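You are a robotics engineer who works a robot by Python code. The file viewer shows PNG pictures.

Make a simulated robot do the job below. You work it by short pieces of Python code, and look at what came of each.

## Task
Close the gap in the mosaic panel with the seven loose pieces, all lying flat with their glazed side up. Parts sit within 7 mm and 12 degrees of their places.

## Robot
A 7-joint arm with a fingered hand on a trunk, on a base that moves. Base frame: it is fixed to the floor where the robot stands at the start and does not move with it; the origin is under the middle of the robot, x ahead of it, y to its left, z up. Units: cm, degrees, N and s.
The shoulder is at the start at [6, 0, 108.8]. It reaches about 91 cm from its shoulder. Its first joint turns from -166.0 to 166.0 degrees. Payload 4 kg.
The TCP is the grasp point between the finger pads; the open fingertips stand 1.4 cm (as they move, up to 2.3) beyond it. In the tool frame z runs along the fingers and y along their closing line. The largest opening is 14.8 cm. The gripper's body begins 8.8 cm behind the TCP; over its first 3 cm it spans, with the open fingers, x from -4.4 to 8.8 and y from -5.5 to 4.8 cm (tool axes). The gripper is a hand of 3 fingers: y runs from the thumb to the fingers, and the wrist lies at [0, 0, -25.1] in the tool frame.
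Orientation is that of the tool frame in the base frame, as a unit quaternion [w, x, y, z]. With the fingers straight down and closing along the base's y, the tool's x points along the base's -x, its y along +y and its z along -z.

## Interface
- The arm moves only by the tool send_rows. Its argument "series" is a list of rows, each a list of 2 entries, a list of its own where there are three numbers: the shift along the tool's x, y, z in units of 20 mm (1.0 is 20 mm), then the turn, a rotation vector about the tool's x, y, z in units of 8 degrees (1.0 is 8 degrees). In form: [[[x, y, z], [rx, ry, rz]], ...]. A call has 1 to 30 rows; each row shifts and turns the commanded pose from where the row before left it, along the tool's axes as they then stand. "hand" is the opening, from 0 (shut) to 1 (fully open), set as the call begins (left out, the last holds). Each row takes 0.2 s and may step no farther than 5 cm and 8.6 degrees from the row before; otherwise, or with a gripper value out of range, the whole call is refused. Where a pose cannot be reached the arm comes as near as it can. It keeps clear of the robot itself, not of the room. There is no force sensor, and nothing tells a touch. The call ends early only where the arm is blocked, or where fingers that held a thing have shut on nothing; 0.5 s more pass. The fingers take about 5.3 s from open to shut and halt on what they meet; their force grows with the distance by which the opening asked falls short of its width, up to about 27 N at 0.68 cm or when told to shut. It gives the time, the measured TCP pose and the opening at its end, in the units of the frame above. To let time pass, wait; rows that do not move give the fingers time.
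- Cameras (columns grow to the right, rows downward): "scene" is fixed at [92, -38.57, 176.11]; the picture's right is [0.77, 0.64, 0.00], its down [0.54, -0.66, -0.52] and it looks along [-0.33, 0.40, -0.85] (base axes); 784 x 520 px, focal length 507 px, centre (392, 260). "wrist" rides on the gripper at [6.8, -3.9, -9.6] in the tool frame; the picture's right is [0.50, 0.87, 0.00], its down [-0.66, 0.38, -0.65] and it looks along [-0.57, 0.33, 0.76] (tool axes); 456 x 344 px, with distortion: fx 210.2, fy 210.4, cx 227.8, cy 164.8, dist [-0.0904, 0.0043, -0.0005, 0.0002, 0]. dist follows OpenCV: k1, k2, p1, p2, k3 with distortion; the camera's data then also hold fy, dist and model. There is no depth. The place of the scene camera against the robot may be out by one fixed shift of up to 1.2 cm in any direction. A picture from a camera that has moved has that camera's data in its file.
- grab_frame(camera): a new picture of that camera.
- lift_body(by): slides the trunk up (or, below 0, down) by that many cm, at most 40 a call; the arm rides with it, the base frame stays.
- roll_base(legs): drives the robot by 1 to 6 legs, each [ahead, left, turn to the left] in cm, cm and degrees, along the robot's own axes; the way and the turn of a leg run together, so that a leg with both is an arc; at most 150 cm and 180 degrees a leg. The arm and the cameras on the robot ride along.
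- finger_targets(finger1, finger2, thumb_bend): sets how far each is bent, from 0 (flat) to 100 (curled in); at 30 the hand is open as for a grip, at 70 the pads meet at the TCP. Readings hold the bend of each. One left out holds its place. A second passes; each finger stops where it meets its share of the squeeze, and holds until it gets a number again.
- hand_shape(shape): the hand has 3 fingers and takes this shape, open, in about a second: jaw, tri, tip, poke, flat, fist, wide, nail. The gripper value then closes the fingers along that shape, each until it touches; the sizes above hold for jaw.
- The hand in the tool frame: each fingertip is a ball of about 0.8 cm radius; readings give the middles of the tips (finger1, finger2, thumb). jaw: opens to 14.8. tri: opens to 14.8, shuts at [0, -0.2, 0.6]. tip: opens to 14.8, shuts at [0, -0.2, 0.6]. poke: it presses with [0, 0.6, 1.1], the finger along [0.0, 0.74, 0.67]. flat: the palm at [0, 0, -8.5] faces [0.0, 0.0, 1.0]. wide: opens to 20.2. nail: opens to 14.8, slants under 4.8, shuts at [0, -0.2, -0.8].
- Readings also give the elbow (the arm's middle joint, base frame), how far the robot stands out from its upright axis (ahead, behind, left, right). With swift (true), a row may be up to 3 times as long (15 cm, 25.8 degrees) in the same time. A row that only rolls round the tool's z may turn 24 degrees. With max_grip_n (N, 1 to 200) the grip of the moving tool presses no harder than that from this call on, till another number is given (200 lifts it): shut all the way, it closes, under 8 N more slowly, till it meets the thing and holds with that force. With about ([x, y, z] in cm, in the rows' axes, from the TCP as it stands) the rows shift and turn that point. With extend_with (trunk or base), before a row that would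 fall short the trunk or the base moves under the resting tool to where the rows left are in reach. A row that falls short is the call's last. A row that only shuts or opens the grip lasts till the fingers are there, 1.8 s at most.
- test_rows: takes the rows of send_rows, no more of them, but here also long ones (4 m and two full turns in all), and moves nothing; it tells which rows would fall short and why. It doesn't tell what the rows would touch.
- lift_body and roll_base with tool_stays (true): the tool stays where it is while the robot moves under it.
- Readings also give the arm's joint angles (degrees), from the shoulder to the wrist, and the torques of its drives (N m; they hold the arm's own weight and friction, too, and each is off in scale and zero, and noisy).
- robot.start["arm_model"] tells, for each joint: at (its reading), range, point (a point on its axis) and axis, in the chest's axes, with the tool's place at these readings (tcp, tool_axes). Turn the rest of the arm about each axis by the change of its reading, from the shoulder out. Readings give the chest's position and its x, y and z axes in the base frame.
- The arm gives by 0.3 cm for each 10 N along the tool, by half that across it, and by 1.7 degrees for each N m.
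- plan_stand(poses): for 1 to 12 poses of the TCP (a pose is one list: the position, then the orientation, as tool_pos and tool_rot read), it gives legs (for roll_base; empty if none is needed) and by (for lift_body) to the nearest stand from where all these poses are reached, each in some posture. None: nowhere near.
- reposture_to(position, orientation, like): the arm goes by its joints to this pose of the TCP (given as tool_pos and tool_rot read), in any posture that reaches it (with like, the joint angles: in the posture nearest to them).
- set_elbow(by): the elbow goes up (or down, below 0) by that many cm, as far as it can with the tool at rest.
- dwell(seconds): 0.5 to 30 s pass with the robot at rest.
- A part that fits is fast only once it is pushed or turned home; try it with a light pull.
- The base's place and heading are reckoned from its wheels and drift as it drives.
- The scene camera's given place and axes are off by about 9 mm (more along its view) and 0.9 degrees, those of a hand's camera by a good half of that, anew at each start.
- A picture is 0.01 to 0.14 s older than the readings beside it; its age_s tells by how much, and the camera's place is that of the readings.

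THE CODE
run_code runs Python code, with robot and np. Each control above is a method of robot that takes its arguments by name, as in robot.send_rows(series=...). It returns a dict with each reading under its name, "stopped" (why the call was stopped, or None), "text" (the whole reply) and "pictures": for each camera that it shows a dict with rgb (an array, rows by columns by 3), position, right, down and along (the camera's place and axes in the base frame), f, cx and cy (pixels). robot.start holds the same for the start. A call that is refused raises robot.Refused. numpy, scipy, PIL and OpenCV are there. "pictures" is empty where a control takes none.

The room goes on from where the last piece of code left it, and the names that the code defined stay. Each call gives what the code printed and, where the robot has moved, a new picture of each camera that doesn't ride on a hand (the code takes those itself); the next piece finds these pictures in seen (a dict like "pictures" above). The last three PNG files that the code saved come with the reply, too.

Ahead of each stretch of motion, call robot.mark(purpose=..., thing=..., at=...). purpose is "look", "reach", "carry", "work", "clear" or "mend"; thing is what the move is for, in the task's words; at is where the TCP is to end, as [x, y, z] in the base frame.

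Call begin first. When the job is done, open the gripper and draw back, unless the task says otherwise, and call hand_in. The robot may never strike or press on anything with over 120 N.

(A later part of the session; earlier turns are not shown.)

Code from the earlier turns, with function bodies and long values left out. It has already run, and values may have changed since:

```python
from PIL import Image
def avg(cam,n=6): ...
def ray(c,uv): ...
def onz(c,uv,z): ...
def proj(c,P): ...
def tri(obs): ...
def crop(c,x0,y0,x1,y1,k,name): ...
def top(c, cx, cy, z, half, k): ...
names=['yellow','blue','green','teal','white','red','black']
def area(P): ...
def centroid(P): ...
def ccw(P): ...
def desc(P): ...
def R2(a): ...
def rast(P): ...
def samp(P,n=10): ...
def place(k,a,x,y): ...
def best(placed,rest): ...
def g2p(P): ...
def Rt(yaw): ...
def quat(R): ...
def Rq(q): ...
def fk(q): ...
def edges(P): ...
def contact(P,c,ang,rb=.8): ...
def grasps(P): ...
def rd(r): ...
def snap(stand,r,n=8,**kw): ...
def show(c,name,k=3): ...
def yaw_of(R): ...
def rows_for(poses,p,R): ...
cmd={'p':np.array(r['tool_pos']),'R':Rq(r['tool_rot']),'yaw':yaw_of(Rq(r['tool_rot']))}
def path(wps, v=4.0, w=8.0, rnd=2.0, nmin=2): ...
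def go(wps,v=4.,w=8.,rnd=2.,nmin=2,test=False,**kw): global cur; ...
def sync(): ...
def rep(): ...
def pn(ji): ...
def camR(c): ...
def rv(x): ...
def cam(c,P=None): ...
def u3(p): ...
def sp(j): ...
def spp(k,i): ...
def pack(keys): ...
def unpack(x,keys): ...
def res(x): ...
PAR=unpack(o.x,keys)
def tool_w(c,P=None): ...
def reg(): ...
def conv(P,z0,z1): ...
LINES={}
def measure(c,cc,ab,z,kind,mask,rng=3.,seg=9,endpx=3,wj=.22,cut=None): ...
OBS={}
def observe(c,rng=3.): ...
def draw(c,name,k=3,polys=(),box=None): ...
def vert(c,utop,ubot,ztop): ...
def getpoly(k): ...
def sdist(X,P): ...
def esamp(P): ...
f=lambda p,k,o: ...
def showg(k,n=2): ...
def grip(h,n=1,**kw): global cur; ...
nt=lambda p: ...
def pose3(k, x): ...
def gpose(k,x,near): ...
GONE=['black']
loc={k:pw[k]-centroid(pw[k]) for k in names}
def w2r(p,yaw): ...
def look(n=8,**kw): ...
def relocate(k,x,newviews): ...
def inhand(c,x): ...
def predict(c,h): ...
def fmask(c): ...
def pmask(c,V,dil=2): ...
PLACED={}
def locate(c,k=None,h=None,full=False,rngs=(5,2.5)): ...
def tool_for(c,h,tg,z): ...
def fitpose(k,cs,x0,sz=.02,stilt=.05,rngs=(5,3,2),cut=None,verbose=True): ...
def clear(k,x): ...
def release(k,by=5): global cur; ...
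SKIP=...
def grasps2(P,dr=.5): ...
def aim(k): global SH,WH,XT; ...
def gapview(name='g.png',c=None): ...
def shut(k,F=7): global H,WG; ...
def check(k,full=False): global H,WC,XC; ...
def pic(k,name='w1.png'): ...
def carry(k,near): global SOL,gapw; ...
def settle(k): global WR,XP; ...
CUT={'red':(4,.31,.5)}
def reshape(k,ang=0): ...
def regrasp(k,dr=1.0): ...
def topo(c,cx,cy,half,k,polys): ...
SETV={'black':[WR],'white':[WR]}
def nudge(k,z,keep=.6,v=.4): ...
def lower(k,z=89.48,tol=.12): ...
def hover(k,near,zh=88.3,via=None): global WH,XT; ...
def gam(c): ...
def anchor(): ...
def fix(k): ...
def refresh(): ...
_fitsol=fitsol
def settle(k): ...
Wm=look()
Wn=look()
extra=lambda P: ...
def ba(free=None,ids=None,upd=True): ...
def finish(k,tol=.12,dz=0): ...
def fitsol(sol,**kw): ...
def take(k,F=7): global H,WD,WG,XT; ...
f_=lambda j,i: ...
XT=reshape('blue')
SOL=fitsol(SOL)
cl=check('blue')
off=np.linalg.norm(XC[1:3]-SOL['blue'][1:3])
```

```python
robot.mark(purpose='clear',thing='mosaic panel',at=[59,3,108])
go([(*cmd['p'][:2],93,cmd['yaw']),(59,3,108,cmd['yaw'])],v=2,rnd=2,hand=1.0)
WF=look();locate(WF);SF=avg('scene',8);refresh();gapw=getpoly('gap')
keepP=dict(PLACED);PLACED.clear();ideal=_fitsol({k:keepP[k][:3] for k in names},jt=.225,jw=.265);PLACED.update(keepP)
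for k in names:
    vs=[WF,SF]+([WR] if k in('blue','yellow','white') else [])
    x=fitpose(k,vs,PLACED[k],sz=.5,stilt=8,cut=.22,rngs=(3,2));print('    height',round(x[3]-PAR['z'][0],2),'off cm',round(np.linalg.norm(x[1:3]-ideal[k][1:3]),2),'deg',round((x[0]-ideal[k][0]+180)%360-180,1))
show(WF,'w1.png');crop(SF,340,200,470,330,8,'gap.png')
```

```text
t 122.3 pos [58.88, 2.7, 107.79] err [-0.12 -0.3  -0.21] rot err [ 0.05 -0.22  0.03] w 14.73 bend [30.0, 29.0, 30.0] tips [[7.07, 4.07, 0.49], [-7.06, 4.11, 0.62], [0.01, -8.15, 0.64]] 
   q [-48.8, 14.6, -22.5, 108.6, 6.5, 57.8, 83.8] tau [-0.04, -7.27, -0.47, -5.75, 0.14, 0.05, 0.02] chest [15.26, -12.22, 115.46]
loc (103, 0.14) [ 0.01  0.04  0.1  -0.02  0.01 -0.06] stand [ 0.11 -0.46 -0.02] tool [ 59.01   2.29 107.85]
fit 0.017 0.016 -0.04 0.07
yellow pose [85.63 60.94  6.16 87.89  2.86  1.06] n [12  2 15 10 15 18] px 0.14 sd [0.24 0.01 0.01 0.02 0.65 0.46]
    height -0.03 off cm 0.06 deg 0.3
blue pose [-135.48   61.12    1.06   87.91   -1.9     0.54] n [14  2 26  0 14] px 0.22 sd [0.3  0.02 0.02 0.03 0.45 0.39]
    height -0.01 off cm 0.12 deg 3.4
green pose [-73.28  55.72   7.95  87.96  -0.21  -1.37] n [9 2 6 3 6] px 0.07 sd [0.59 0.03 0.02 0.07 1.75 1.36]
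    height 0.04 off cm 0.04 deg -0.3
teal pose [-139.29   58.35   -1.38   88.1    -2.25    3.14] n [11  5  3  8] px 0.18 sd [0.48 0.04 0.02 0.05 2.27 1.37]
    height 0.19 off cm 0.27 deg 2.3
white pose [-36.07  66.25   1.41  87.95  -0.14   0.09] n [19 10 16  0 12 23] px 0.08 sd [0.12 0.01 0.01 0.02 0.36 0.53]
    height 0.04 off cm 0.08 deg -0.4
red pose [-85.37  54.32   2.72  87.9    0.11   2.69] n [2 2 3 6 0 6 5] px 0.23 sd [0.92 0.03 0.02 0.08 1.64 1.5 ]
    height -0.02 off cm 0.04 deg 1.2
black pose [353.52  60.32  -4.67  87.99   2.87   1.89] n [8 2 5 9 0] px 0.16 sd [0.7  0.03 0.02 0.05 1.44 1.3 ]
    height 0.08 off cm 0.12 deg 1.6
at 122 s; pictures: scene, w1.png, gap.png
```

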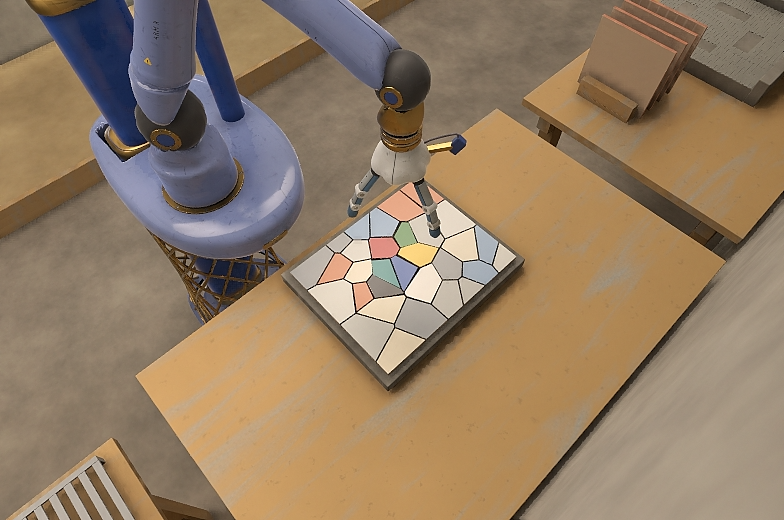

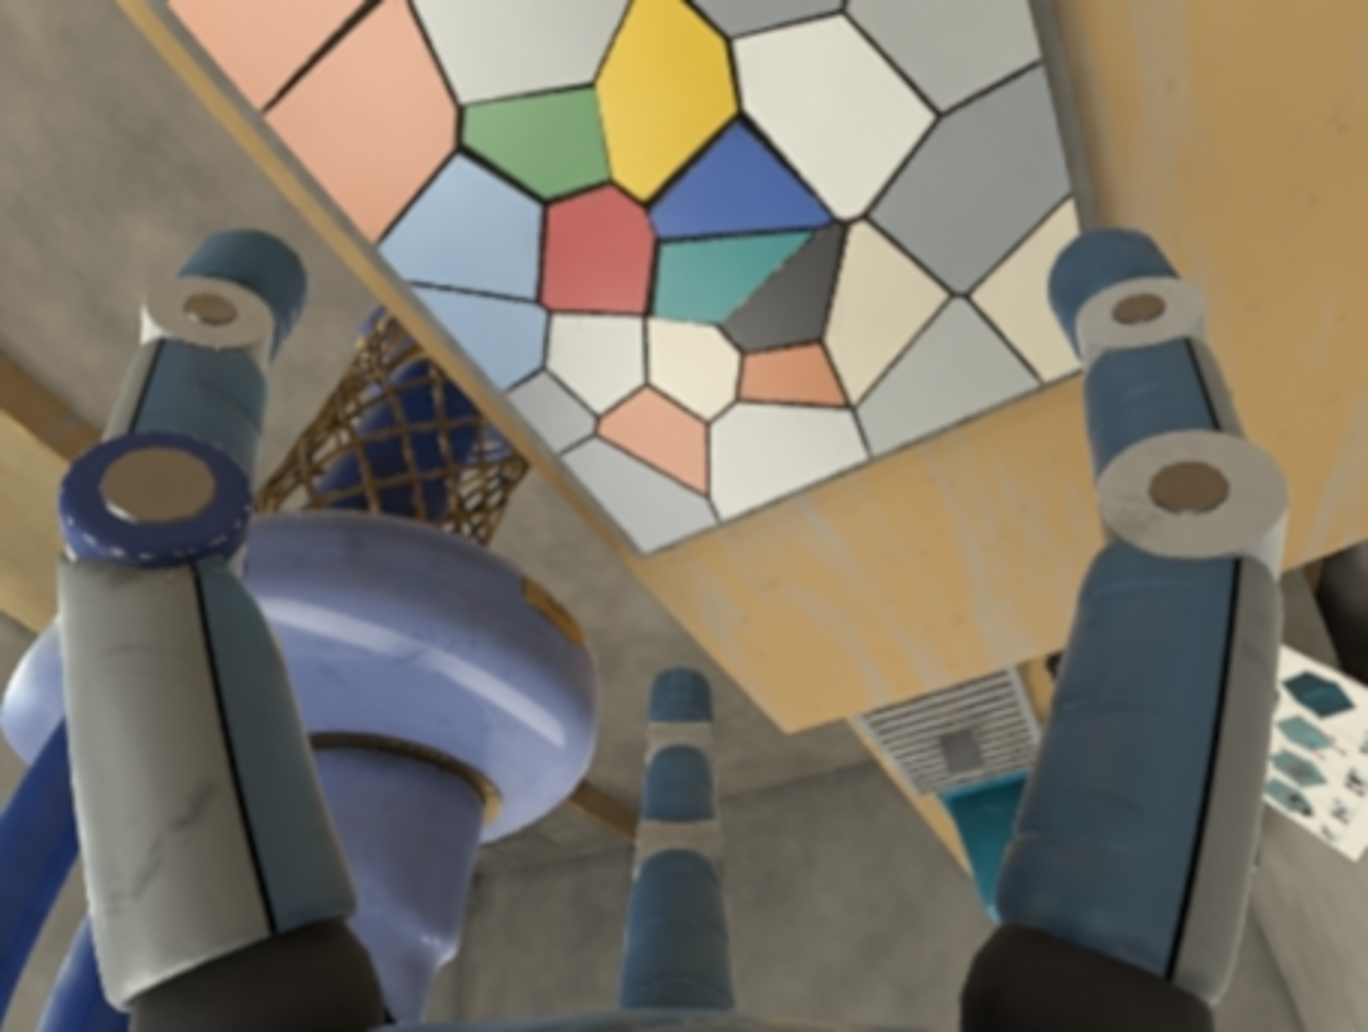

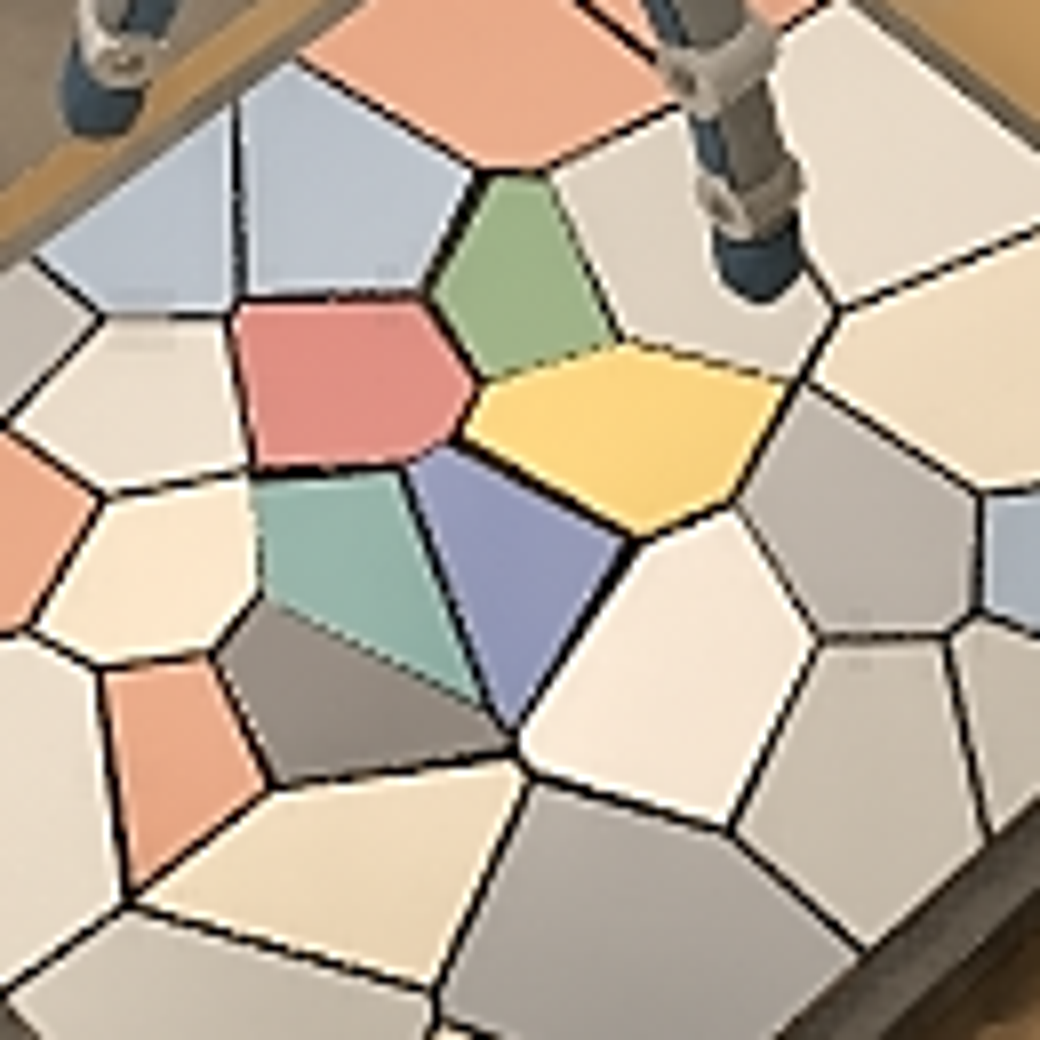

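```python
pl=[(place(k,*PLACED[k][:3]),(255,0,255)) for k in ('teal','blue','yellow')]
Image.fromarray(np.vstack([np.hstack([topo(c,60,1.5,8,36,pl) for c in r_]) for r_ in ((SF,WF),(WR,Wn))])).save('a.png')
x=fitpose('teal',[SF,WF,WR,Wm,Wn,SETV['teal'][0]],PLACED['teal'],sz=.5,stilt=8,cut=.1,rngs=(3,2));print(x[3]-PAR['z'][0])
SF['id']='SF';SF['gone']=list(GONE);SF['skip']=set(SKIP);observe(SF,2.5)
e=[]
for k,u in OBS['SF'][1].items():
    if k[0]=='j':
        a,b=LINES[k]['ab'];t=(b-a)/np.linalg.norm(b-a);e+=list((onz(cam(SF),u,PAR['z'][0])[:,:2]-a)@[t[1],-t[0]])
print('panel shift',np.median(np.abs(e)),len(e))
```

```text
teal pose [-138.65   58.28   -1.38   87.91   -1.44    1.27] n [59 24 12 37] px 0.26 sd [0.1  0.01 0.01 0.01 0.46 0.2 ]
-0.0003240757443450093
panel shift 0.01202043399379761 64
at 122 s; pictures: a.png
```

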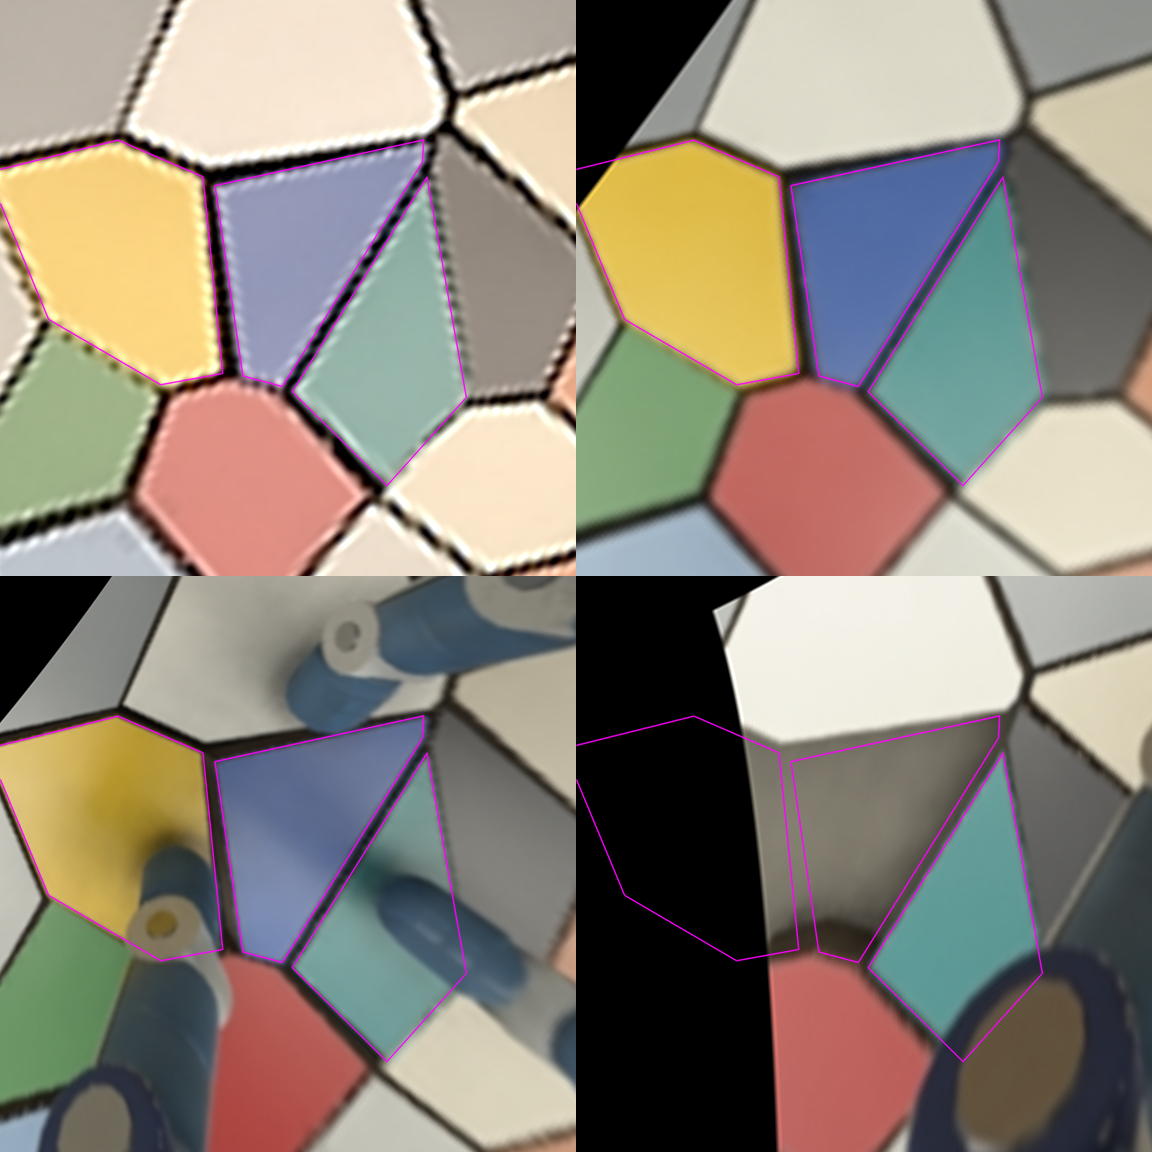

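Request:
hand_in()

```text
Handed in.
```

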